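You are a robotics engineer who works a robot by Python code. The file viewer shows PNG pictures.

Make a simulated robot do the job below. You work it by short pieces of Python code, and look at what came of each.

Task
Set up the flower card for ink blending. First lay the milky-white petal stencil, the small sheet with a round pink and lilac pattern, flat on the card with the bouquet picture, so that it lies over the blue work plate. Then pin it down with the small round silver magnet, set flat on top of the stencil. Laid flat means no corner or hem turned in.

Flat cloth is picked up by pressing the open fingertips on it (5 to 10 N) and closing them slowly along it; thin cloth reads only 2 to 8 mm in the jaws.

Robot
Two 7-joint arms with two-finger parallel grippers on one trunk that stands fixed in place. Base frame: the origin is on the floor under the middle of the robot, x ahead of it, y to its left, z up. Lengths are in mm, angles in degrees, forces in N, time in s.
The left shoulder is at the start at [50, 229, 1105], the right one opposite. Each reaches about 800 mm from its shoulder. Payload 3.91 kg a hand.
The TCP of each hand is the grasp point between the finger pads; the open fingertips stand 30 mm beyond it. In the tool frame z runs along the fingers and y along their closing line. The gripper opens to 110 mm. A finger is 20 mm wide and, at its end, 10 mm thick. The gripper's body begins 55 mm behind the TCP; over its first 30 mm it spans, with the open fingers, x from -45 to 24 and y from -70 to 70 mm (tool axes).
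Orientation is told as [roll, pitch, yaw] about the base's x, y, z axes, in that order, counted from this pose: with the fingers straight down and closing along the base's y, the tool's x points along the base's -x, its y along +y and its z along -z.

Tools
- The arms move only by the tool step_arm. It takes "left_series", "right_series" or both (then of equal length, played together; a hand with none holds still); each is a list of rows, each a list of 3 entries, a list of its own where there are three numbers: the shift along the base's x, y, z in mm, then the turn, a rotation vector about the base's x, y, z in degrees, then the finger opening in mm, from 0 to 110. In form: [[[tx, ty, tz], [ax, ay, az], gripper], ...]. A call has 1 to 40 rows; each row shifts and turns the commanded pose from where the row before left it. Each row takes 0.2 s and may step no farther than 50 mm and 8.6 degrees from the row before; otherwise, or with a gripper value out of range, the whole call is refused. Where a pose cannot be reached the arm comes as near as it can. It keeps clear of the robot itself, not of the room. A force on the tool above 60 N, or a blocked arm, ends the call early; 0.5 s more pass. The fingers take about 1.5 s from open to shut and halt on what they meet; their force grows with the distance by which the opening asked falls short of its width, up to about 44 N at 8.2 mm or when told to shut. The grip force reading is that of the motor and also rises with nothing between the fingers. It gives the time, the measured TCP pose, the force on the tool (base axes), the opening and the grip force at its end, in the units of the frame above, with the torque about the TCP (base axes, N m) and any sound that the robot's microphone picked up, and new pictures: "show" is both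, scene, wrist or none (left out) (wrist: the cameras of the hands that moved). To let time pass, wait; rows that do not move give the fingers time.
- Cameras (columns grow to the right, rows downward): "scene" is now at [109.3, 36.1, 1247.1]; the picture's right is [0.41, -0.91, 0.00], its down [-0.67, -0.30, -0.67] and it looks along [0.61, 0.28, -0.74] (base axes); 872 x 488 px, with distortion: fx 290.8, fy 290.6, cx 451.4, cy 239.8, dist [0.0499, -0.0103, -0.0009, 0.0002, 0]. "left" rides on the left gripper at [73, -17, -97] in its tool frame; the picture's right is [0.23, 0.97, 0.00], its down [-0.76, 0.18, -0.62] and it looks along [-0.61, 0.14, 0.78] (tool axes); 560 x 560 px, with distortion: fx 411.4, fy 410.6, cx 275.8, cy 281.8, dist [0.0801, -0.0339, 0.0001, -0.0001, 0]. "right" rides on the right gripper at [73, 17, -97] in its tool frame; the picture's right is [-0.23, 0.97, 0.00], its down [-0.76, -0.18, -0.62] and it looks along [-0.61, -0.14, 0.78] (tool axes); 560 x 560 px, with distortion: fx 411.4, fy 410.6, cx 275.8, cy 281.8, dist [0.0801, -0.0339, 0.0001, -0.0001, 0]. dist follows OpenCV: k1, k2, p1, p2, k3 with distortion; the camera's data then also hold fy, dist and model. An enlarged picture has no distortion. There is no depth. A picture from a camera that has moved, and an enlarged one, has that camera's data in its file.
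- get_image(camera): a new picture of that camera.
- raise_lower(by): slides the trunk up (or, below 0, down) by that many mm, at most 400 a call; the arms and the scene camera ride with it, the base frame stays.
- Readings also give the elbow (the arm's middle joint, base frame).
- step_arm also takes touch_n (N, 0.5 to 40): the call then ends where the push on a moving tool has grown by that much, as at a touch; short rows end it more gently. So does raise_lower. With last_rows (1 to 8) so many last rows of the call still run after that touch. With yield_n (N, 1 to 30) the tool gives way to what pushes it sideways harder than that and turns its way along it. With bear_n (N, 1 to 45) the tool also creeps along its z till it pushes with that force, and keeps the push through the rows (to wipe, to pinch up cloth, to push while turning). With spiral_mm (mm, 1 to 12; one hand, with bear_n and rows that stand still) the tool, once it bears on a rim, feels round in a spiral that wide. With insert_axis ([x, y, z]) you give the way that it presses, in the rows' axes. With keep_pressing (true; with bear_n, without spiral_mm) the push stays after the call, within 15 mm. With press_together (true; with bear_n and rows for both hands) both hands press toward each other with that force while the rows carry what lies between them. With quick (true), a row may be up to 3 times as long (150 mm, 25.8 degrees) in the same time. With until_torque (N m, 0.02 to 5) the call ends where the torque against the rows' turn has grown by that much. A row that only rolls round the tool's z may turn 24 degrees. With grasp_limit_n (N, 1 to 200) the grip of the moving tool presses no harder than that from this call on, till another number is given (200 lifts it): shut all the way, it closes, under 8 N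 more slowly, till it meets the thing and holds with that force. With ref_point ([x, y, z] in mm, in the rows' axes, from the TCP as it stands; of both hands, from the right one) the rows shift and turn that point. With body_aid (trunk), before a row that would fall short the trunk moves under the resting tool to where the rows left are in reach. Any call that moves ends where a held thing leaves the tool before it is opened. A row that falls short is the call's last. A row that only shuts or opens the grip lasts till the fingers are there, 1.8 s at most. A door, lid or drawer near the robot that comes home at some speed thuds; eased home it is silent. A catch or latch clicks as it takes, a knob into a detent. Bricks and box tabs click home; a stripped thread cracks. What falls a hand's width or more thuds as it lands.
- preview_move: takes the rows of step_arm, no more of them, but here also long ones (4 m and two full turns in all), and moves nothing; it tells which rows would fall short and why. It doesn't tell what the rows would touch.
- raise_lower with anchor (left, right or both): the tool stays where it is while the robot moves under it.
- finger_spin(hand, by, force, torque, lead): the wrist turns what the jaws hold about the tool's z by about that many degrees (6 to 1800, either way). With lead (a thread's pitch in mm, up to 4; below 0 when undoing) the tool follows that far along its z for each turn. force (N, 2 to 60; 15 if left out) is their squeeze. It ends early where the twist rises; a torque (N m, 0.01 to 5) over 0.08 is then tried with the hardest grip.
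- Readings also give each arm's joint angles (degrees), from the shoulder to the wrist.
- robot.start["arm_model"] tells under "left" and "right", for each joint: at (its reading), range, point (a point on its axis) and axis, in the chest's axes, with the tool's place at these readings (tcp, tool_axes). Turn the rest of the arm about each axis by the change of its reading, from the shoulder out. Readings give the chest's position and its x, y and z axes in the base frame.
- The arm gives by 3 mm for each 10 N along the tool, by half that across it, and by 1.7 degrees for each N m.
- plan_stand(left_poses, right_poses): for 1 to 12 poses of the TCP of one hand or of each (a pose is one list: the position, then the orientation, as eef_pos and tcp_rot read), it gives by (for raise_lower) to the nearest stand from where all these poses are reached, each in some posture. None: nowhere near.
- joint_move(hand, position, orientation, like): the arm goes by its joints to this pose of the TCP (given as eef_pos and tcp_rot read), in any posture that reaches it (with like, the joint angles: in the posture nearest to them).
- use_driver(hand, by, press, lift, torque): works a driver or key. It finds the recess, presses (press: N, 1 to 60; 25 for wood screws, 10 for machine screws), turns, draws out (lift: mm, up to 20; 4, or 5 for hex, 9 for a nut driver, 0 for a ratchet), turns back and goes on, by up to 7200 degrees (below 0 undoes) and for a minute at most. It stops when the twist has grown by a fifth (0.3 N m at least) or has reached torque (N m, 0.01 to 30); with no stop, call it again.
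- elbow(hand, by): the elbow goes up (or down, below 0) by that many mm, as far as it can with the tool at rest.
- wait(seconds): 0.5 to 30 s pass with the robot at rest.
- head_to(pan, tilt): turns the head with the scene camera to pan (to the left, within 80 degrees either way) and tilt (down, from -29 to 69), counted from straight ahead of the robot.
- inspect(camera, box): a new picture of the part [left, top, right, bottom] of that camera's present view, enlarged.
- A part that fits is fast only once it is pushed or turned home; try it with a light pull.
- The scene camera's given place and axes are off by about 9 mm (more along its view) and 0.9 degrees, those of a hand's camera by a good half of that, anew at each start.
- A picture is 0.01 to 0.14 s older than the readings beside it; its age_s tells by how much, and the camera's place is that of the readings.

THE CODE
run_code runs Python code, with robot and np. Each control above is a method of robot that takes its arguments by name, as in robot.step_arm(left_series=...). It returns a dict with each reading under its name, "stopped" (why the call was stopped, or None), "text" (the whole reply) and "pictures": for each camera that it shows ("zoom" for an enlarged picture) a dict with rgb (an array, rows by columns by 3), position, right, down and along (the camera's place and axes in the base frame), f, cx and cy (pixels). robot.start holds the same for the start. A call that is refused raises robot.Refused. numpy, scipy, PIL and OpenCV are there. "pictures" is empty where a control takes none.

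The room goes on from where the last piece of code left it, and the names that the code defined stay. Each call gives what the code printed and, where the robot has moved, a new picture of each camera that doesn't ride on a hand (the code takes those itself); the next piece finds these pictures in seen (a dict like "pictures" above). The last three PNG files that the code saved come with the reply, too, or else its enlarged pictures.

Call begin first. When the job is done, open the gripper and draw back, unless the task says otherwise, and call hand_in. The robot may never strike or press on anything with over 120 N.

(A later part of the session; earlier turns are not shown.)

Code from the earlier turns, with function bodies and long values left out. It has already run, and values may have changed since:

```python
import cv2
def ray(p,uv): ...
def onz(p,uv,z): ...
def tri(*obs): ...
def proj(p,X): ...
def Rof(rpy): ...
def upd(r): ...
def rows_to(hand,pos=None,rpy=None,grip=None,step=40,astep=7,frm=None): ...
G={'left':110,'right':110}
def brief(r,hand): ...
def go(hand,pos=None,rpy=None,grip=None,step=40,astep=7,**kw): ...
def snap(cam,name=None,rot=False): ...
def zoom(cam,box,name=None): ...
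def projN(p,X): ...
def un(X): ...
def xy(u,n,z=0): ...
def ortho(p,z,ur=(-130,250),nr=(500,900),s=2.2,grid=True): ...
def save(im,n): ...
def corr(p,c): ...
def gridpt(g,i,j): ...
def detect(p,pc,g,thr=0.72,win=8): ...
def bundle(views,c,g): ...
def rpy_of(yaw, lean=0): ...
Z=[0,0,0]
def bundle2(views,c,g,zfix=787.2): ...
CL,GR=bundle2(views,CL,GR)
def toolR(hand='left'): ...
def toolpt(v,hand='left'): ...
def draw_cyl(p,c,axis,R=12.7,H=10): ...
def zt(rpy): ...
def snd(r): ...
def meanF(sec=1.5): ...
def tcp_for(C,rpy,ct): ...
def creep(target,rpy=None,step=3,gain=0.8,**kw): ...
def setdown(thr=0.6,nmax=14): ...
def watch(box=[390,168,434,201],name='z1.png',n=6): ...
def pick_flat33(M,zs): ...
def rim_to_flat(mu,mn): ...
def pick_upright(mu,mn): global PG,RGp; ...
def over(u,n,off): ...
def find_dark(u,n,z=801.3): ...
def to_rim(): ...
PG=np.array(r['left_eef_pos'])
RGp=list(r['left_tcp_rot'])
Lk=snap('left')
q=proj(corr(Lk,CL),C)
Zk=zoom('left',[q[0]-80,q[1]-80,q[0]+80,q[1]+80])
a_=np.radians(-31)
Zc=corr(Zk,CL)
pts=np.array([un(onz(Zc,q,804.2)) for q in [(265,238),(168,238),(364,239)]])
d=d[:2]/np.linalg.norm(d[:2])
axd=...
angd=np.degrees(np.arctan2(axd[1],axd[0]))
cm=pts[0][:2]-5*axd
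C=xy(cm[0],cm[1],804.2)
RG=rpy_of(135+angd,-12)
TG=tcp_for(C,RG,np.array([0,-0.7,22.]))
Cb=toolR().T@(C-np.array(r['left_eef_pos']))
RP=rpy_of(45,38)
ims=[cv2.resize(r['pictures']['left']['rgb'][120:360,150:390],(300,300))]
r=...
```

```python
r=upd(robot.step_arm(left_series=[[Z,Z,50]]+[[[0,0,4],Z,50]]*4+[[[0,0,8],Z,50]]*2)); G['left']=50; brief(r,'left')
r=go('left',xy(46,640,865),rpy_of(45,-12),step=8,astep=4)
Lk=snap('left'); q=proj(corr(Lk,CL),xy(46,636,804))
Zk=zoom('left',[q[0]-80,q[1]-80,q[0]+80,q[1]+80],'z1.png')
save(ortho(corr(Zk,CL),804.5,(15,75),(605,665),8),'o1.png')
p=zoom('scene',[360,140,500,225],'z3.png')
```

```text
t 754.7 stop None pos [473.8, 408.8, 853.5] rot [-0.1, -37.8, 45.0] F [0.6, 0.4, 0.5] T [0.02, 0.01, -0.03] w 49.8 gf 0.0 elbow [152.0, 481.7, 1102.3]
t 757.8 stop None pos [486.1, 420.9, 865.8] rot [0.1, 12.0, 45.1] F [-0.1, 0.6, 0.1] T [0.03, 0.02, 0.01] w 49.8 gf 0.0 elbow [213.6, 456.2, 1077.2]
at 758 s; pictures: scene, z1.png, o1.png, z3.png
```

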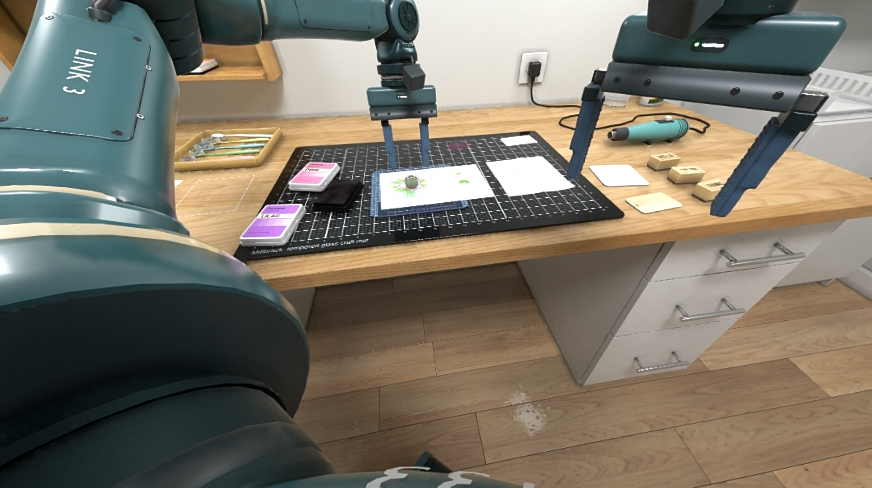

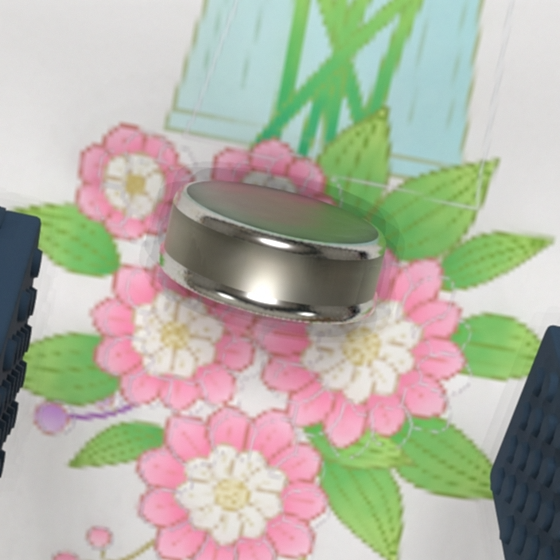

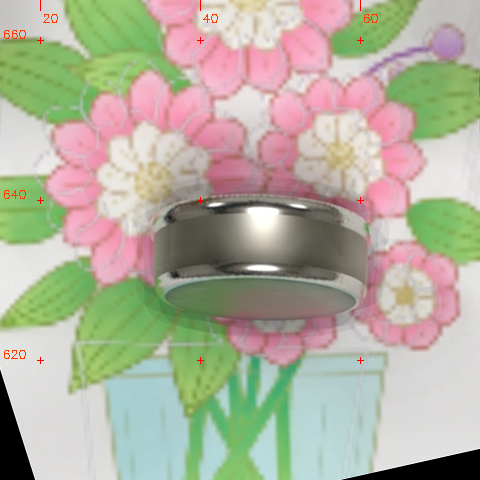

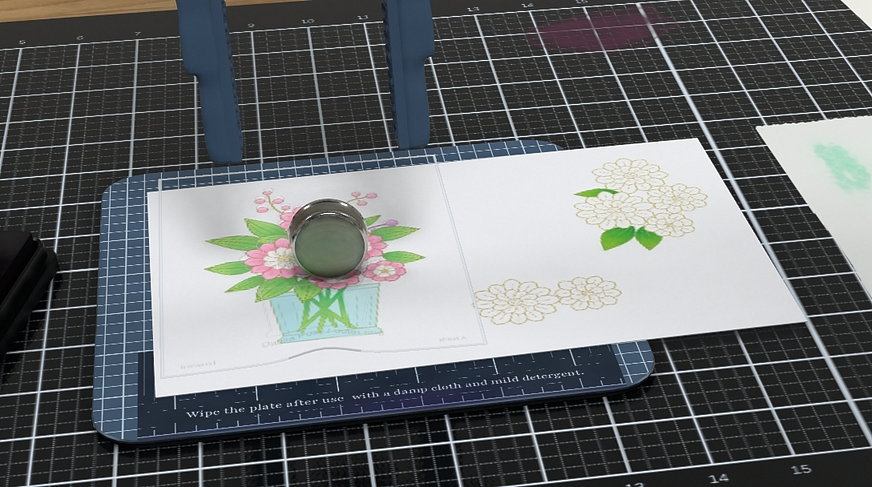

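```python
RG=rpy_of(45,-12); C=xy(47.3,633,804.5); TG=tcp_for(C,RG,np.array([0,-0.7,22.]))
r=go('left',TG+np.array([0,0,22]),RG,step=5,astep=4)
r=creep(TG+np.array([0,0,8]),step=3,gain=0.7)
r=creep(TG+np.array([0,0,-0.3]),step=1,gain=0.6,touch_n=2.0)
assert not r['stopped']
r=upd(robot.step_arm(left_series=[[Z,Z,w] for w in (45,40,35,31,28,25,21,15,15)],grasp_limit_n=22)); brief(r,'left'); snd(r); G['left']=15
Cb=toolR().T@(C-np.array(r['left_eef_pos'])); Cb[1]=0; print(Cb)
r=upd(robot.step_arm(left_series=[[[0,0,3],Z,15]]*6)); brief(r,'left'); snd(r)
assert r['left_width']>24
RP=rpy_of(45,38)
r=go('left',tcp_for(xy(40,607,822),RP,Cb),RP,step=6,astep=3); snd(r)
assert r['left_width']>24
r=upd(robot.step_arm(left_series=[[[0,0,-2.5],Z,15]]*4+[[Z,Z,15]],touch_n=3)); brief(r,'left')
r=upd(robot.step_arm(left_series=[[[0,0,-0.5],Z,15]]*24,touch_n=1.8)); brief(r,'left'); snd(r)
print(un(toolpt(Cb)),un(toolpt([9,0,30])))
assert r['stopped'] and un(toolpt(Cb))[2]<807
r=upd(robot.step_arm(left_series=[[[0,0,0.7],Z,15]]))
r=upd(robot.step_arm(left_series=[[Z,Z,w] for w in (24,30,36,42,42)])); brief(r,'left'); snd(r); G['left']=42
r=upd(robot.wait(seconds=1))
r=upd(robot.step_arm(left_series=[[[0,0,4],Z,42]]*4+[[[0,0,8],Z,42]]*2))
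r=go('left',xy(55,600,900),rpy_of(40,0),grip=80,step=10,astep=5)
Z30=zoom('left',[90,20,450,380],'z1.png')
save(ortho(corr(Z30,CL),791,(-50,130),(540,735),4.5),'o1.png')
p=zoom('scene',[365,160,465,220],'z3.png')
```

```text
t 759.0 stop None pos [482.7, 418.9, 848.0] rot [0.1, 11.9, 45.1] F [1.0, -0.3, -0.2] T [0.01, -0.03, 0.02] w 49.8 gf 0.1 elbow [213.2, 461.5, 1069.8]
t 760.4 stop None pos [483.4, 417.8, 834.1] rot [0.1, 11.9, 45.1] F [-0.4, 0.3, -0.5] T [-0.05, 0.02, -0.02] w 49.8 gf 0.0 elbow [212.0, 463.4, 1065.9]
[ 46.4 637.2 834.1]
t 762.8 stop None pos [484.5, 417.1, 827.5] rot [0.1, 11.9, 45.1] F [-0.8, -0.8, 0.3] T [0.01, -0.02, 0.01] w 49.8 gf 0.0 elbow [214.4, 462.1, 1065.2]
[ 47.7 637.5 827.5]
t 765.6 stop None pos [484.5, 417.1, 827.5] rot [0.1, 11.9, 45.1] F [0.3, 0.2, 0.6] T [0.0, -0.01, 0.0] w 25.5 gf 19.4 elbow [214.4, 462.1, 1065.2]
[-0.3  0.  23.4]
t 767.1 stop None pos [485.6, 416.8, 843.5] rot [0.1, 11.9, 45.1] F [0.5, -0.6, -0.1] T [-0.03, 0.01, 0.02] w 25.5 gf 19.1 elbow [216.4, 461.1, 1070.6]
t 770.9 stop None pos [445.4, 393.0, 840.1] rot [0.2, -37.7, 44.6] F [0.4, 0.4, -1.2] T [0.01, 0.0, -0.01] w 25.5 gf 19.1 elbow [142.9, 480.7, 1104.9]
t 772.1 stop None pos [445.7, 393.4, 829.4] rot [0.3, -37.6, 44.6] F [-0.3, 0.7, -0.6] T [0.02, -0.01, 0.01] w 25.5 gf 19.1 elbow [145.9, 478.6, 1098.3]
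t 776.8 stop stopped in row 21 (left hand): the force on the tool changed by as much as was asked; the commanded pose now lies on the row's line, as far along as the tool got pos [444.4, 392.1, 821.5] rot [0.0, -37.9, 44.6] F [0.8, -0.3, 0.9] T [0.01, -0.02, 0.02] w 25.5 gf 19.2 elbow [151.6, 478.8, 1098.9]
[ 37.1 606.1 803.2] [ 37.1 602.8 792.3]
t 778.5 stop None pos [446.1, 393.4, 821.6] rot [0.1, -37.8, 44.6] F [-0.2, 0.4, 0.7] T [-0.01, 0.02, 0.05] w 41.8 gf 0.1 elbow [151.7, 480.7, 1099.7]
t 783.2 stop None pos [464.0, 385.2, 901.1] rot [-0.4, 0.1, 40.0] F [-0.4, 0.3, 0.4] T [0.02, 0.0, -0.02] w 80.2 gf 0.0 elbow [175.3, 466.6, 1104.0]
at 783 s; pictures: scene, z1.png, o1.png, z3.png
```

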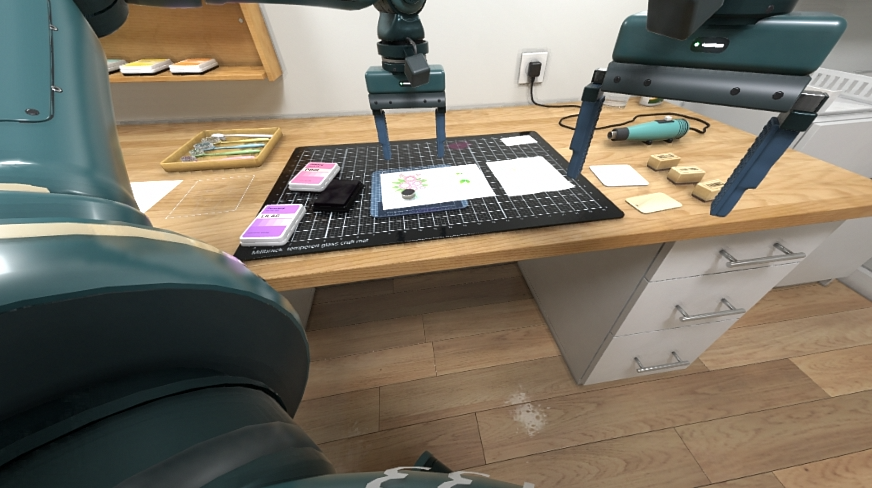

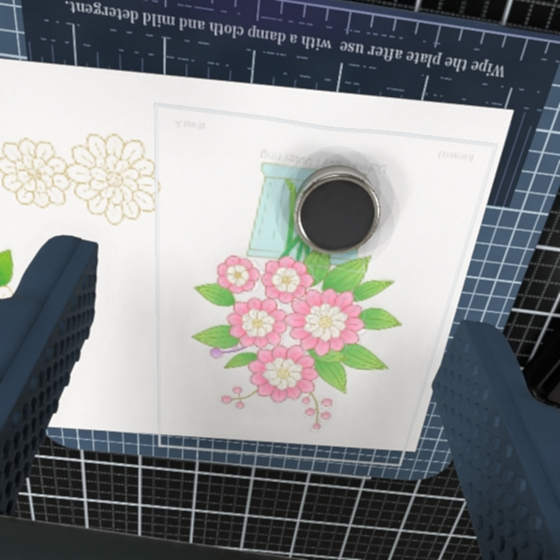

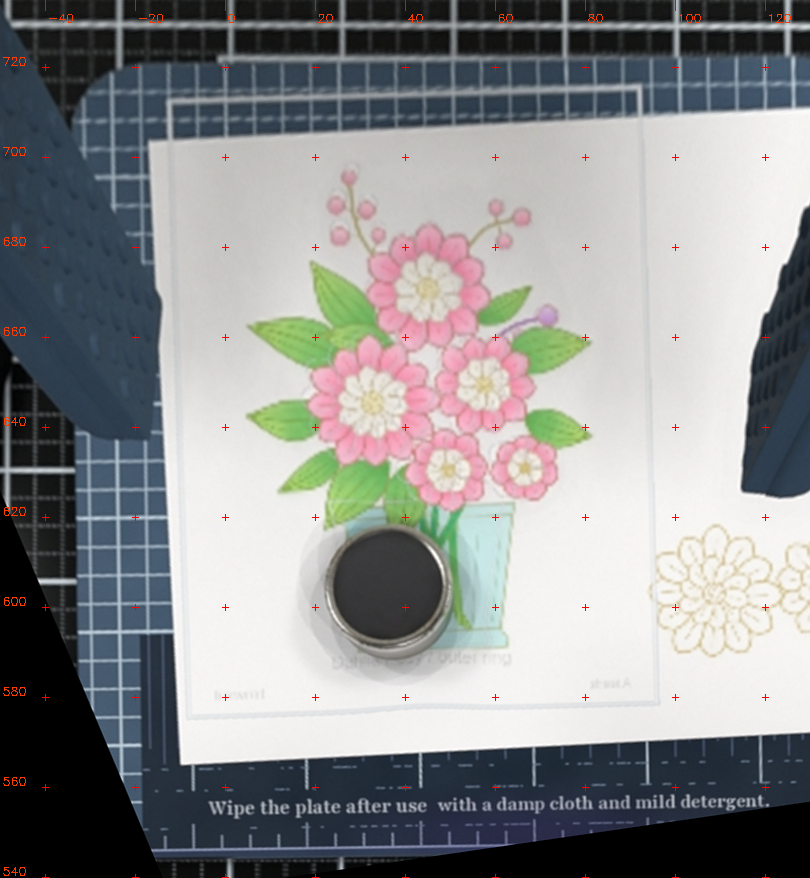

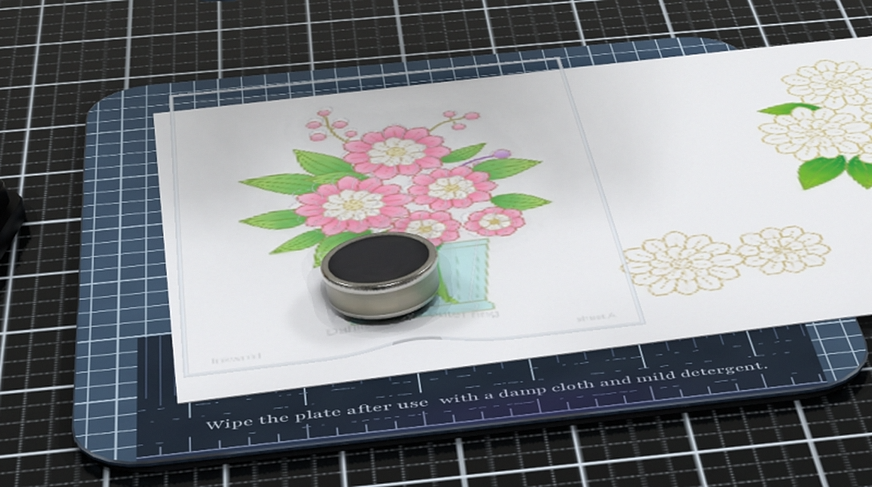

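```python
pa=zoom('scene',[365,160,505,220],'z1.png')
r=go('left',xy(122,603,860),rpy_of(45,0),grip=4,step=12,astep=5)
r=go('left',xy(122,603,832),rpy_of(45,0),step=6)
r=upd(robot.step_arm(left_series=[[[0,0,-0.7],Z,4]]*22,touch_n=2.0)); brief(r,'left')
pa=zoom('scene',[365,160,505,220],'z1.png')
r=upd(robot.step_arm(left_series=[[Z,Z,4]]*4+[[xy(-0.5,0,0).tolist(),Z,4]]*8+[[Z,Z,4]]*2,bear_n=3)); brief(r,'left'); print(un(r['left_eef_pos']))
r=upd(robot.step_arm(left_series=[[[0,0,2],Z,4]]*4+[[[0,0,10],Z,4]]*3))
pb=zoom('scene',[365,160,505,220],'z2.png')
a=pa['rgb'].mean(2); b=pb['rgb'].mean(2)
save(np.stack([a,b,b],2).astype('u1'),'z3.png')
```

```text
t 785.1 stop None pos [511.2, 339.8, 860.2] rot [0.2, -0.1, 45.2] F [0.5, 0.1, -0.1] T [-0.03, -0.03, 0.01] w 35.1 gf 0.1 elbow [229.1, 427.7, 1104.2]
t 786.5 stop None pos [513.3, 340.4, 831.5] rot [0.2, 0.1, 44.8] F [0.1, 0.6, 0.9] T [-0.01, 0.0, 0.0] w 4.0 gf 0.0 elbow [237.8, 428.4, 1093.1]
t 790.6 stop stopped in row 18 (left hand): the force on the tool changed by as much as was asked; the commanded pose now lies on the row's line, as far along as the tool got pos [513.4, 340.1, 820.8] rot [0.2, 0.1, 44.8] F [0.4, 0.3, 0.4] T [0.0, 0.02, 0.02] w 4.0 gf 0.4 elbow [238.7, 429.1, 1088.1]
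t 793.5 stop None pos [510.0, 343.4, 821.4] rot [0.1, 0.1, 44.7] F [0.7, 0.2, 2.2] T [-0.02, -0.03, 0.01] w 4.0 gf 0.4 elbow [233.8, 432.4, 1088.5]
[117.8 603.4 821.4]
at 795 s; pictures: scene, z1.png, z2.png, z3.png
```

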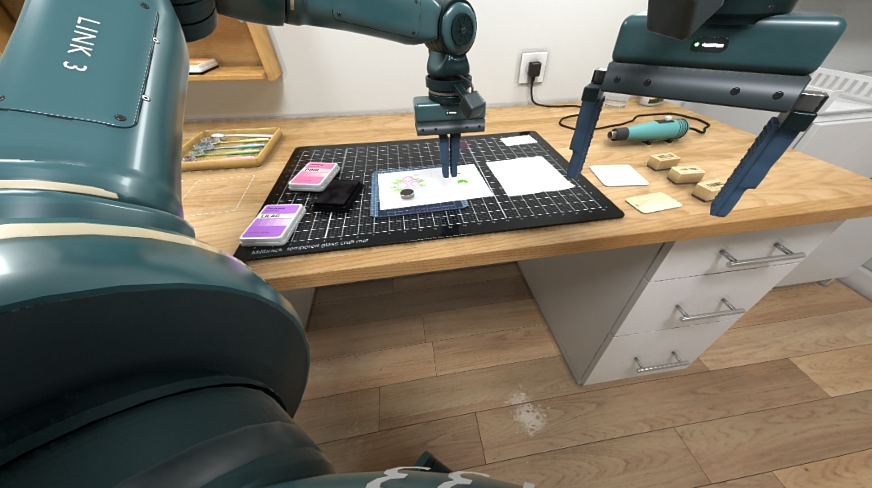

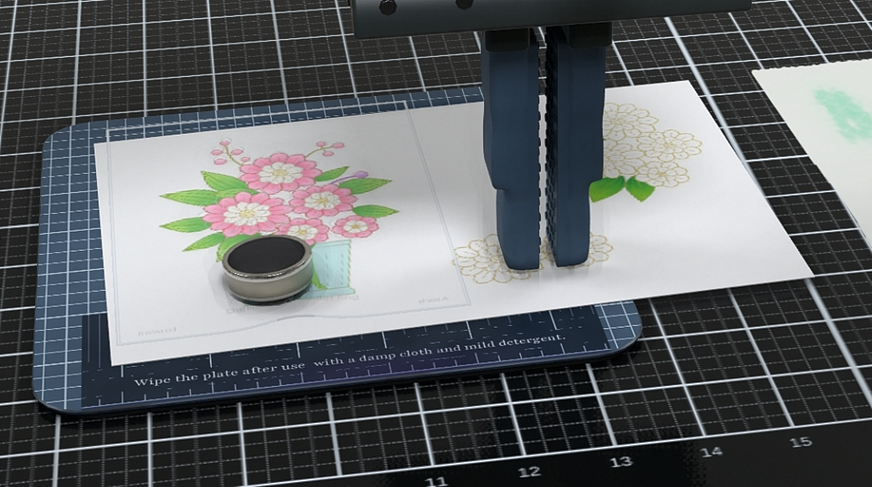

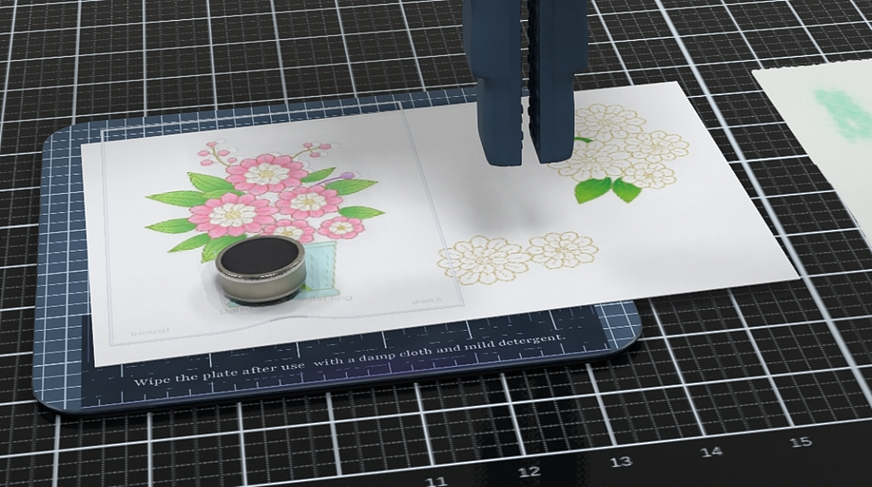

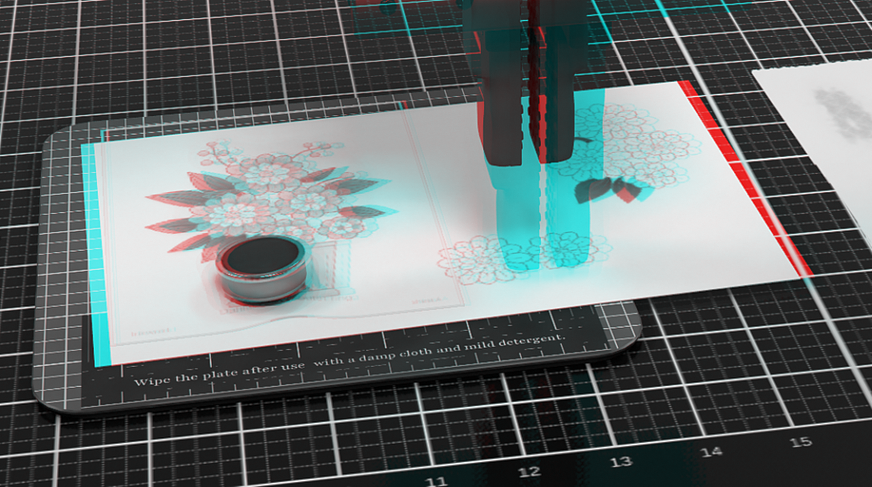

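```python
r=go('left',xy(122,603,880),rpy_of(45,0),grip=70,step=10)
Zp=zoom('left',[60,0,420,360]); save(ortho(corr(Zp,CL),790.7,(60,220),(560,740),4.5),'o2.png')
r=go('left',xy(36,596,862),rpy_of(45,13),grip=50,step=12,astep=3)
M=find_dark(34,601); print(M)
pick_flat33(M,791.5)
p=zoom('left',[170,140,370,340],'z2.png')
```

```text
t 796.4 stop None pos [513.5, 340.2, 880.8] rot [0.1, 0.1, 44.8] F [0.0, -0.3, 0.3] T [-0.02, 0.0, -0.02] w 70.3 gf 0.1 elbow [228.4, 425.0, 1112.8]
t 798.4 stop None pos [446.8, 395.3, 863.7] rot [-0.5, -13.2, 45.0] F [-0.1, 0.3, 0.0] T [-0.01, 0.01, -0.01] w 50.1 gf 0.0 elbow [143.4, 481.5, 1100.2]
area dia 23.048197571718568
[ 36.5 599.2]
t 800.3 stop None pos [441.1, 392.7, 851.7] rot [0.0, -33.0, 45.3] F [-0.1, 0.2, 0.5] T [0.0, 0.01, 0.0] w 50.1 gf 0.1 elbow [133.5, 474.0, 1116.9]
t 802.4 stop None pos [442.0, 390.9, 831.3] rot [0.0, -33.0, 45.3] F [0.6, 0.1, -0.1] T [0.0, -0.01, 0.03] w 50.1 gf 0.0 elbow [146.4, 473.9, 1110.2]
[ 36.1 588.9 831.3]
t 805.2 stop None pos [441.9, 390.8, 822.7] rot [0.1, -33.0, 45.3] F [-0.3, -0.2, -0.4] T [-0.02, 0.02, -0.01] w 50.1 gf 0.1 elbow [144.5, 473.0, 1109.6]
[ 36.1 588.8 822.7]
t 807.8 stop None pos [441.9, 390.7, 822.9] rot [0.0, -33.0, 45.3] F [0.6, -0.2, 0.1] T [-0.01, 0.02, -0.03] w 25.9 gf 17.1 elbow [144.5, 473.0, 1109.6]
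t 809.4 stop None pos [442.3, 391.9, 837.2] rot [0.1, -33.0, 45.3] F [0.6, 0.1, -1.5] T [0.02, 0.01, 0.03] w 25.9 gf 16.9 elbow [138.1, 473.4, 1112.8]
at 809 s; pictures: scene, o2.png, o1.png, z2.png
```

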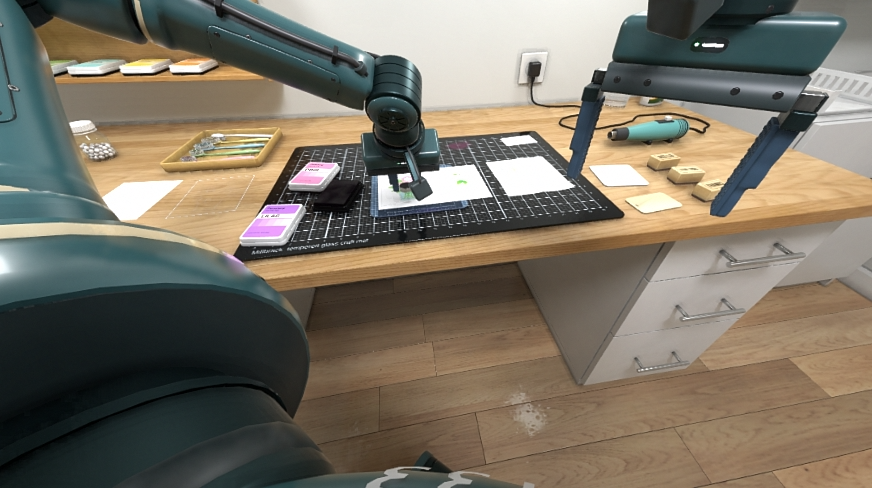

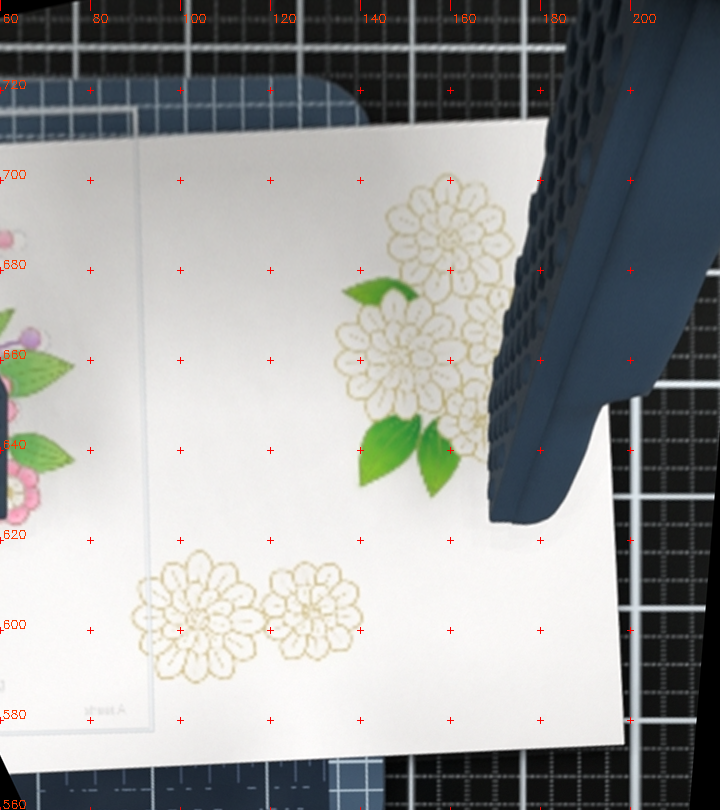

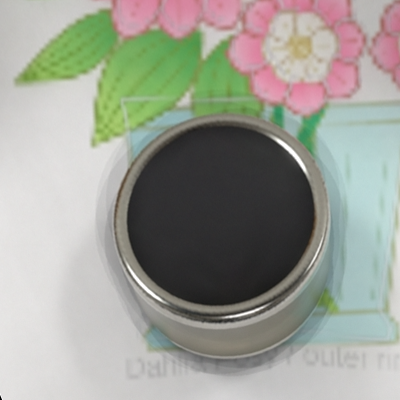

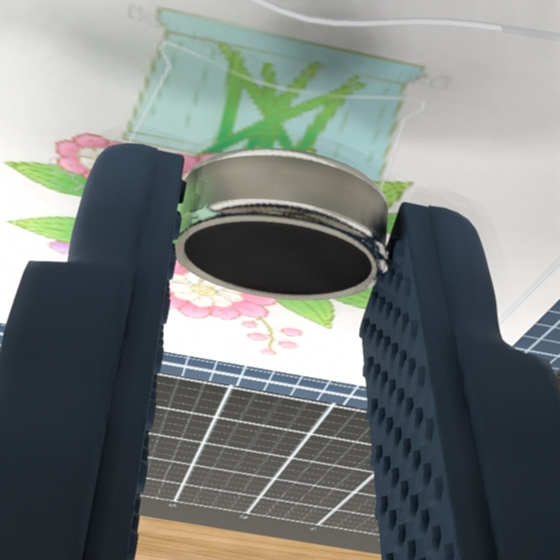

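```python
to_rim()
```

```text
t 813.9 stop None pos [544.0, 558.7, 843.5] rot [0.2, -25.2, 44.5] F [-0.7, 0.2, 0.2] T [0.01, 0.0, 0.02] w 25.9 gf 16.8 elbow [189.9, 474.7, 1067.3]
t 822.2 stop None pos [543.2, 556.1, 833.1] rot [0.0, 55.6, -135.1] F [-0.1, -0.4, -0.4] T [0.04, 0.03, -0.02] w 25.9 gf 17.3 elbow [154.7, 501.7, 1045.4]
t 826.8 stop stopped in row 13 (left hand): the force on the tool changed by as much as was asked; the commanded pose now lies on the row's line, as far along as the tool got pos [543.8, 556.8, 814.8] rot [0.1, 55.6, -135.0] F [-0.5, 0.1, 0.8] T [-0.01, 0.0, 0.0] w 25.9 gf 16.2 elbow [163.0, 504.7, 1039.5]
[ -9.1 803.1 805.1]
t 834.8 stop None pos [557.8, 573.1, 850.1] rot [-0.1, 15.9, -135.2] F [-0.1, -0.5, 0.0] T [-0.04, 0.0, -0.01] w 48.2 gf 0.0 elbow [227.8, 464.1, 1050.0]
at 835 s; pictures: scene, o1.png
```

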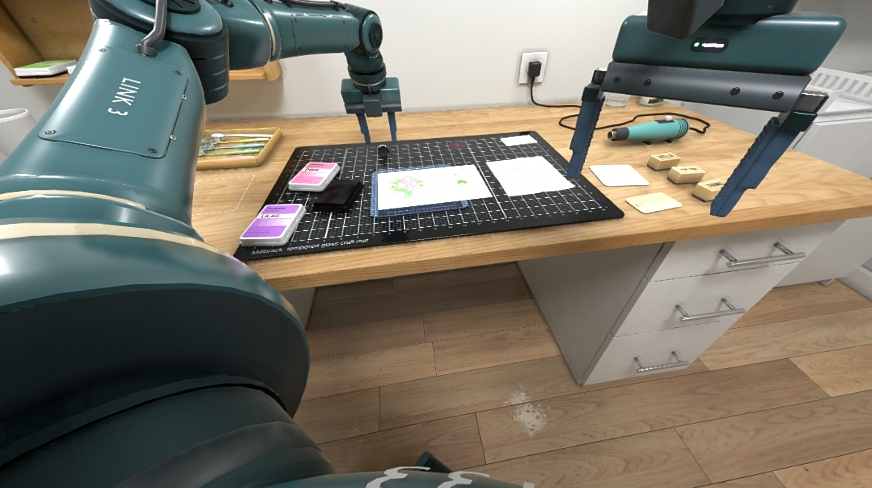

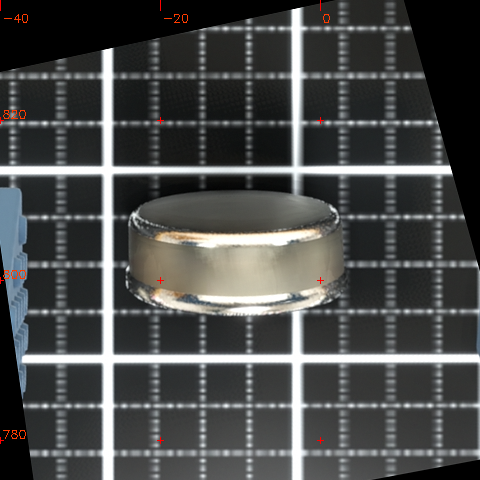

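```python
rim_to_flat(-10.5,803.5)
```

```text
t 836.4 stop None pos [555.2, 569.8, 830.3] rot [-0.1, 16.0, -135.2] F [-0.5, -0.7, -0.3] T [0.0, 0.0, -0.02] w 48.2 gf 0.0 elbow [227.8, 466.6, 1041.1]
[-10.3 795.5 830.3]
t 839.3 stop None pos [556.8, 571.9, 821.2] rot [-0.1, 16.0, -135.3] F [0.3, -0.2, 0.7] T [-0.02, 0.0, 0.03] w 48.2 gf 0.2 elbow [232.4, 465.5, 1036.1]
[-10.7 798.1 821.2]
t 841.9 stop None pos [556.8, 572.0, 821.1] rot [-0.1, 16.0, -135.3] F [-0.5, -0.3, -0.2] T [-0.03, 0.02, 0.01] w 25.8 gf 19.4 elbow [232.4, 465.5, 1036.1]
[-0.6  0.  21.4]
t 843.2 stop None pos [557.4, 571.6, 835.9] rot [-0.1, 16.0, -135.3] F [0.2, 0.5, 0.0] T [0.02, 0.01, -0.02] w 25.8 gf 19.2 elbow [230.4, 462.8, 1043.7]
t 846.5 stop None pos [545.8, 562.1, 826.8] rot [0.0, 57.0, -135.0] F [0.0, -0.1, -0.2] T [-0.03, 0.01, 0.01] w 25.8 gf 19.1 elbow [163.0, 500.7, 1048.6]
t 847.6 stop None pos [546.2, 563.4, 817.8] rot [0.0, 57.0, -135.1] F [-0.6, 0.4, -0.4] T [0.0, 0.01, -0.02] w 25.8 gf 19.2 elbow [164.1, 499.7, 1047.7]
t 850.7 stop stopped in row 13 (left hand): the force on the tool changed by as much as was asked; the commanded pose now lies on the row's line, as far along as the tool got pos [545.8, 563.6, 812.0] rot [0.0, 57.0, -135.1] F [-0.1, -0.6, -0.1] T [0.02, 0.03, 0.0] w 25.8 gf 19.5 elbow [165.8, 497.4, 1042.3]
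[-12.6 802.1 799.9]
t 853.1 stop None pos [545.7, 563.6, 811.9] rot [0.0, 57.0, -135.1] F [0.4, 0.2, -0.7] T [0.01, 0.01, -0.01] w 48.3 gf 0.0 elbow [165.8, 497.4, 1042.3]
t 857.8 stop None pos [540.0, 552.9, 870.3] rot [0.0, 19.9, -134.8] F [0.2, 0.1, 1.1] T [-0.02, 0.01, -0.01] w 48.3 gf 0.0 elbow [196.3, 471.1, 1072.3]
t 862.5 stop None pos [552.9, 567.3, 846.4] rot [-0.1, -12.7, 44.8] F [-0.1, -0.5, 0.3] T [0.01, -0.01, 0.01] w 48.3 gf 0.2 elbow [238.5, 443.3, 1064.1]
at 862 s; pictures: scene, o1.png
```

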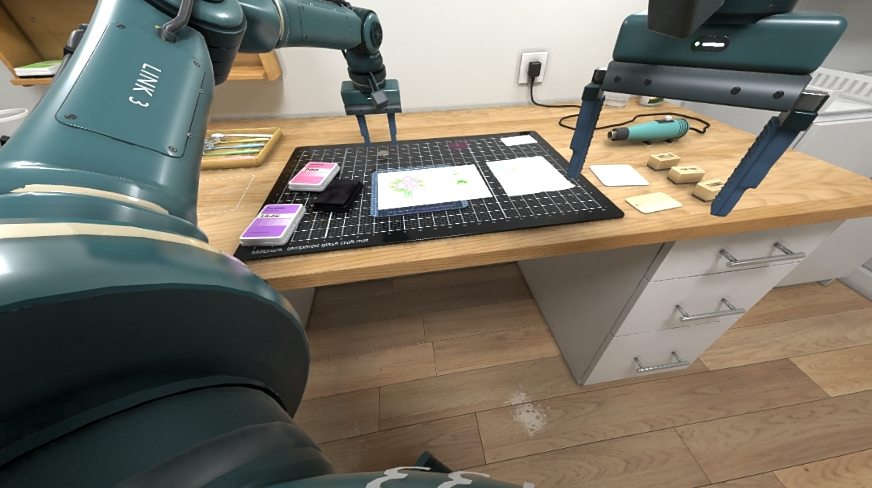

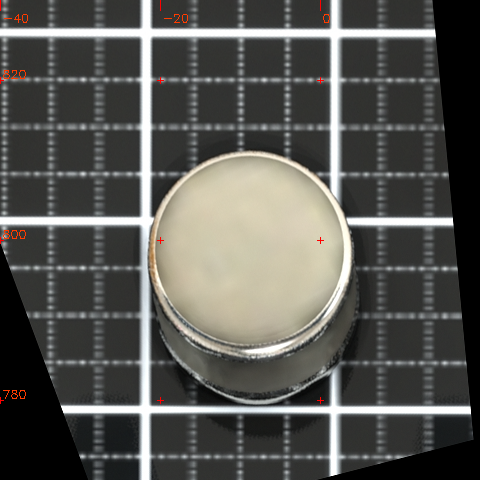

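```python
off=pick_upright(-9,798)
over(152,632,off)
assert setdown(0.6,18)
pa=zoom('scene',[420,155,520,215],'z2.png')
r=upd(robot.step_arm(left_series=[[Z,Z,w] for w in (20,24,30)])); brief(r,'left'); snd(r); G['left']=30
watch([440,165,484,198])
p=zoom('left',[130,100,410,380],'z3.png')
```

```text
t 863.4 stop None pos [553.0, 571.2, 837.3] rot [0.0, -13.1, 45.5] F [-0.4, 0.9, -0.8] T [-0.05, -0.02, 0.0] w 48.3 gf 0.1 elbow [240.0, 446.0, 1060.2]
t 864.7 stop None pos [553.7, 568.4, 828.3] rot [0.0, -13.1, 45.5] F [0.2, 0.2, -0.4] T [0.04, -0.03, 0.0] w 48.3 gf 0.1 elbow [237.8, 446.7, 1057.3]
[-10.4 793.4 828.3]
t 867.1 stop None pos [554.4, 568.9, 820.5] rot [0.0, -13.1, 45.5] F [0.1, -0.2, 0.0] T [0.03, 0.0, 0.02] w 48.3 gf 0.1 elbow [242.4, 444.5, 1056.7]
[-10.3 794.3 820.5]
t 869.9 stop None pos [554.4, 568.9, 820.5] rot [-0.1, -13.1, 45.3] F [0.5, -0.3, 0.9] T [-0.01, 0.02, 0.03] w 25.9 gf 15.1 elbow [242.4, 444.5, 1056.7]
t 871.6 stop None pos [554.0, 567.8, 843.3] rot [-0.3, -13.2, 45.5] F [-1.1, -0.6, -0.5] T [0.03, 0.02, -0.02] w 25.9 gf 14.9 elbow [240.9, 445.0, 1061.1]
t 876.0 stop None pos [550.2, 337.9, 847.0] rot [0.0, -13.0, 45.1] F [-0.7, 0.3, -0.4] T [0.02, 0.01, -0.01] w 25.9 gf 15.6 elbow [247.5, 411.5, 1098.7]
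t 877.3 stop None pos [552.6, 338.4, 835.4] rot [0.0, -13.0, 45.1] F [0.3, 0.3, -0.2] T [-0.01, 0.02, -0.02] w 25.9 gf 14.7 elbow [250.8, 411.8, 1098.2]
[151.5 630.  835.4]
t 878.8 stop None pos [551.9, 337.6, 828.0] rot [0.0, -13.0, 45.1] F [-0.1, -0.4, -0.8] T [-0.02, -0.03, -0.01] w 25.9 gf 15.0 elbow [251.0, 411.6, 1093.4]
[151.5 629.  828. ]
[150.8 628.9 826.1] [-0.22, 0.05, -0.44]
[151.3 629.5 826.9] [-0.11, 0.08, -0.4]
[152.4 630.  826.3] [0.04, -0.18, -0.2]
[152.2 629.9 825.6] [-0.13, -0.02, -0.08]
[151.5 629.9 824.3] [0.08, -0.21, 0.33]
[150.8 627.8 825.1] [0.07, 0.19, 0.75]
t 890.0 stop None pos [551.1, 337.0, 824.8] rot [0.1, -13.0, 45.1] F [-0.1, 0.2, -0.2] T [0.0, -0.06, 0.0] w 30.0 gf 0.1 elbow [251.6, 412.6, 1089.8]
at 894 s; pictures: scene, z2.png, z1.png, z3.png
```

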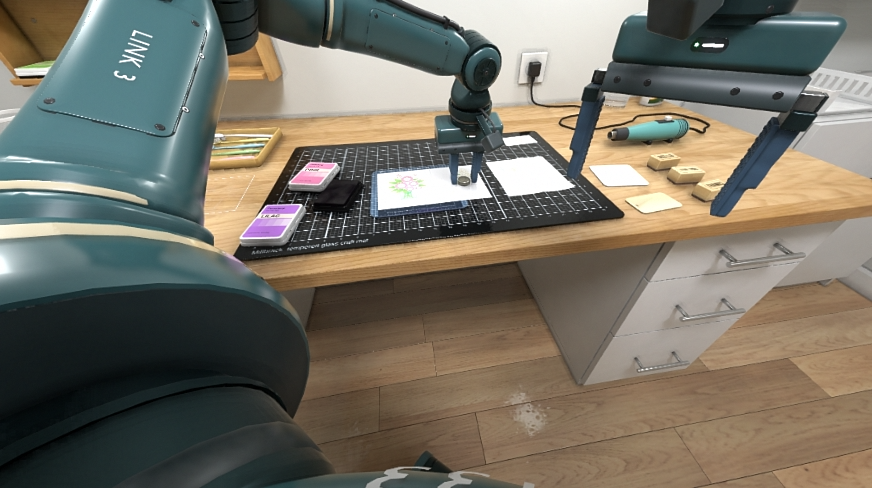

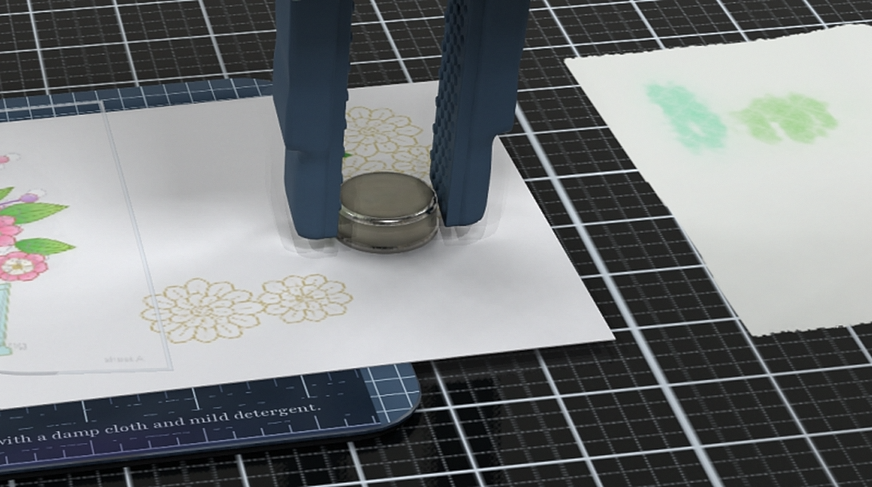

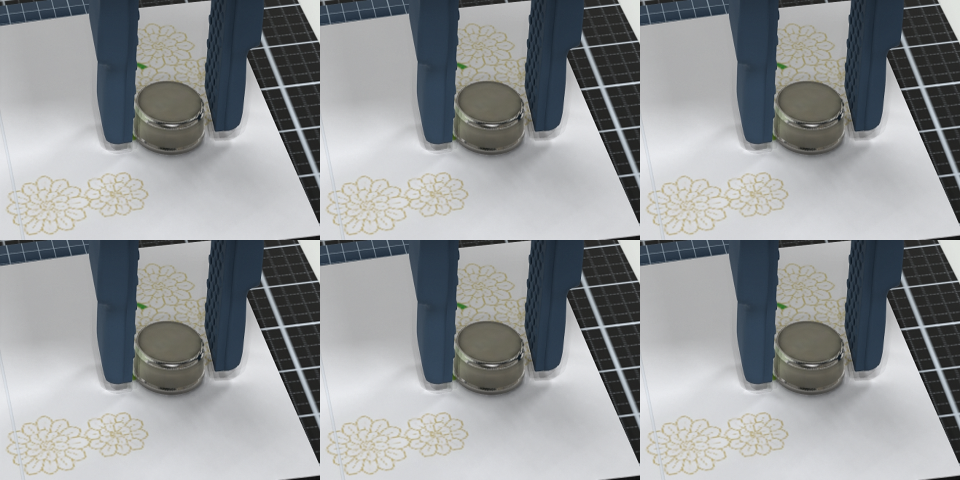

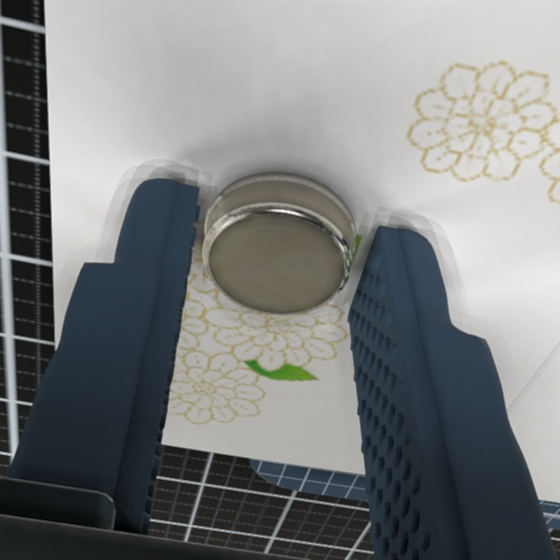

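```python
ims=[]; ref=None
r=upd(robot.step_arm(left_series=[[Z,Z,37]])); G['left']=37
for k in range(9):
    r=upd(robot.step_arm(left_series=[[xy(-1,0,0).tolist(),Z,37]]*2+[[Z,Z,33],[Z,Z,30],[Z,Z,30]])); snd(r)
    u_=un(r['left_eef_pos']); Fp=np.array(r['left_force'])
    r=upd(robot.step_arm(left_series=[[Z,Z,37]])); r=upd(robot.wait(seconds=1.2)); snd(r)
    p=zoom('left',[170,140,370,340]); im=cv2.resize(p['rgb'],(280,280)); ims.append(im)
    c=im[110:150,115:160].astype(float); m=c.mean((0,1)); sd=c.std()
    if ref is None: ref=m
    print(k,u_,m,round(sd,1))
    if np.abs(m-ref).max()>25 or sd>25: break
while len(ims)%3: ims.append(np.zeros_like(ims[0]))
save(np.vstack([np.hstack(ims[i:i+3]) for i in range(0,len(ims),3)]),'z1.png')
pa=zoom('scene',[420,155,520,215],'z2.png')
```

```text
0 [149.3 628.9 824.4] [112.8 109.   93.5] 8.7
1 [146.7 628.9 823.5] [124.7 120.5 103.5] 9.6
2 [145.1 628.2 824.4] [128.7 124.3 106.9] 9.8
3 [144.2 629.7 826.1] [116.4 112.4  96.5] 9.0
4 [142.3 628.1 825.6] [86.7 90.7 74. ] 39.0
at 910 s; pictures: scene, z1.png, z2.png
```

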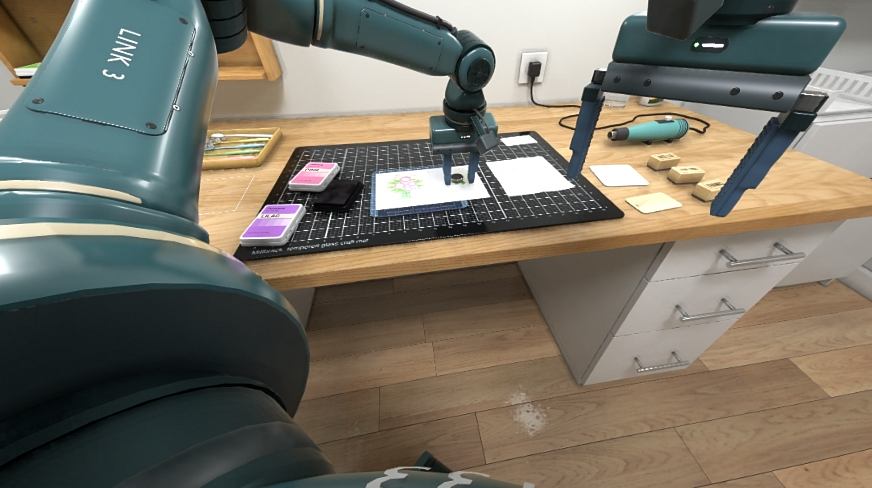

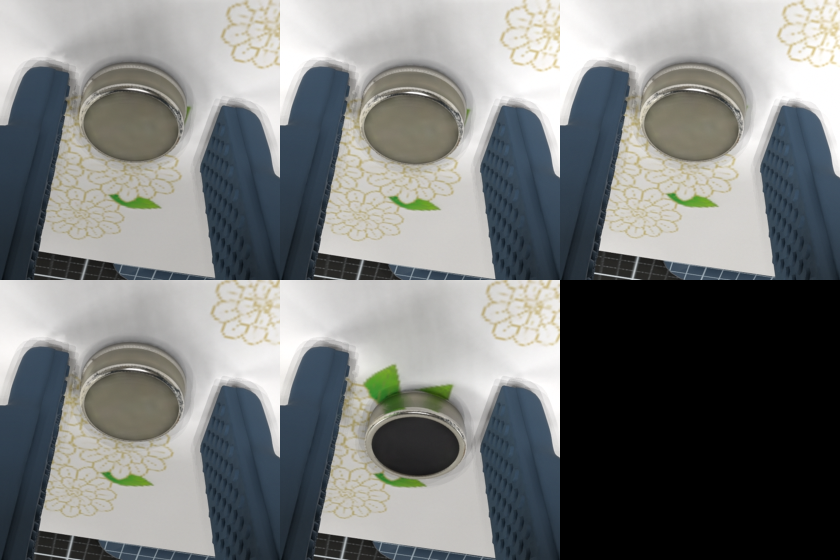

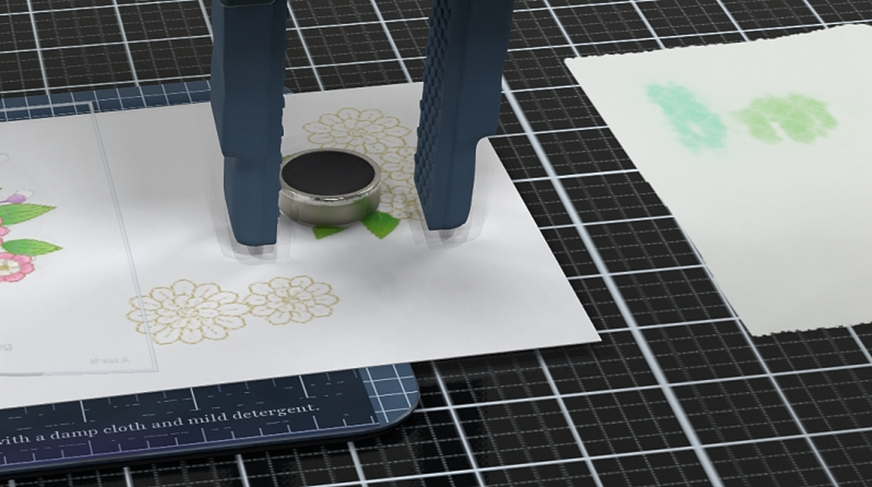

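```python
r=upd(robot.step_arm(left_series=[[Z,Z,50]]+[[[0,0,3],Z,50]]*4+[[[0,0,8],Z,50]]*2)); G['left']=50
M=find_dark(142,641,800.8); print(M)
def pick13(mu,mn,zs):
    global PG,RGp
    zT=zs+29.2+2.0
    r=go('left',xy(mu-0.8,mn-4,zT+20),rpy_of(45,13),step=4,astep=2)
    r=creep(xy(mu-0.8,mn-4,zT+9),step=3,gain=0.6)
    r=creep(xy(mu-0.8,mn-4,zT+2),step=1,gain=0.6,touch_n=2.0)
    r=upd(robot.step_arm(left_series=[[Z,Z,w] for w in (44,40,35,31,28,25,21,15,15)],grasp_limit_n=18)); brief(r,'left'); snd(r); G['left']=15
    PG=np.array(r['left_eef_pos']); RGp=list(r['left_tcp_rot'])
    r=upd(robot.step_arm(left_series=[[[0,0,3],Z,15]]*4)); brief(r,'left'); snd(r)
    assert r['left_width']>24
    return np.array([1.0,mn-un(PG)[1]])
off=pick13(M[0],M[1],790.9)
r=go('left',xy(118-off[0],655-off[1],PG[2]+11),RGp,step=8)
r=creep(xy(118-off[0],655-off[1],PG[2]+3.5),step=1.5,gain=0.6)
assert setdown(0.6,14)
r=upd(robot.step_arm(left_series=[[Z,Z,w] for w in (20,24,30,40)])); G['left']=40; snd(r)
r=upd(robot.step_arm(left_series=[[[0,0,3],Z,40]]*4+[[[0,0,8],Z,40]]*2))
r=go('left',xy(120,595,855),rpy_of(45,0),grip=4,step=10,astep=4)
r=go('left',xy(120,595,832),rpy_of(45,0),step=6)
pa=zoom('scene',[365,160,505,220],'z1.png')
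```

```text
area dia 23.603850801533767
[141.1 647.1]
t 913.6 stop None pos [554.7, 355.3, 841.1] rot [-0.2, -13.0, 45.1] F [0.4, 0.4, 0.5] T [-0.01, 0.02, 0.02] w 50.2 gf 0.1 elbow [245.2, 418.5, 1091.0]
t 914.9 stop None pos [554.0, 357.0, 830.4] rot [-0.2, -13.0, 45.1] F [0.2, 0.0, 0.6] T [0.01, 0.02, 0.0] w 50.2 gf 0.0 elbow [244.8, 417.9, 1088.8]
[139.3 644.2 830.4]
t 916.9 stop None pos [552.5, 355.3, 823.6] rot [-0.2, -12.9, 45.0] F [-0.1, 0.3, -1.1] T [0.0, -0.01, 0.04] w 50.2 gf 0.0 elbow [247.8, 419.9, 1090.8]
[139.4 641.9 823.6]
t 919.5 stop None pos [552.6, 355.4, 823.7] rot [-0.2, -12.9, 45.0] F [0.3, -0.1, 0.8] T [-0.01, 0.04, 0.0] w 26.0 gf 17.2 elbow [247.8, 419.9, 1090.8]
t 920.7 stop None pos [553.7, 354.6, 836.0] rot [-0.2, -12.9, 45.2] F [0.3, -0.3, 0.0] T [0.01, -0.02, -0.01] w 26.0 gf 16.6 elbow [244.8, 421.2, 1094.7]
t 921.9 stop None pos [542.8, 377.5, 835.3] rot [-0.2, -12.9, 45.2] F [-0.4, 0.5, -0.8] T [-0.03, 0.0, -0.01] w 26.0 gf 16.6 elbow [229.7, 431.4, 1090.3]
t 923.6 stop None pos [541.6, 376.8, 828.7] rot [-0.3, -12.9, 45.1] F [0.0, 0.1, -0.5] T [0.0, 0.02, -0.05] w 26.0 gf 17.2 elbow [230.2, 435.0, 1091.0]
[116.5 649.4 828.7]
[116.5 649.4 828.7] [0.03, 0.05, -0.42]
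[117.  651.1 826.2] [-0.02, -0.14, -0.26]
[117.  651.4 826.3] [-0.18, -0.1, -0.23]
[117.2 649.3 825.7] [-0.19, 0.08, -0.19]
[117.5 649.3 824.7] [-0.28, 0.22, -0.08]
[117.5 649.3 824.7] [0.07, 0.27, -0.06]
[117.3 650.5 823.8] [-0.34, -0.3, 2.18]
t 939.0 stop None pos [505.3, 336.5, 854.0] rot [0.0, 0.0, 44.8] F [0.0, -0.4, -0.8] T [0.0, 0.03, 0.01] w 8.4 gf 0.2 elbow [227.7, 435.8, 1095.1]
t 940.3 stop None pos [505.1, 334.7, 832.4] rot [0.1, 0.0, 44.8] F [-0.3, 0.1, 0.6] T [0.0, 0.01, -0.02] w 6.8 gf 0.1 elbow [231.5, 440.8, 1091.1]
at 940 s; pictures: scene, o1.png, z1.png
```

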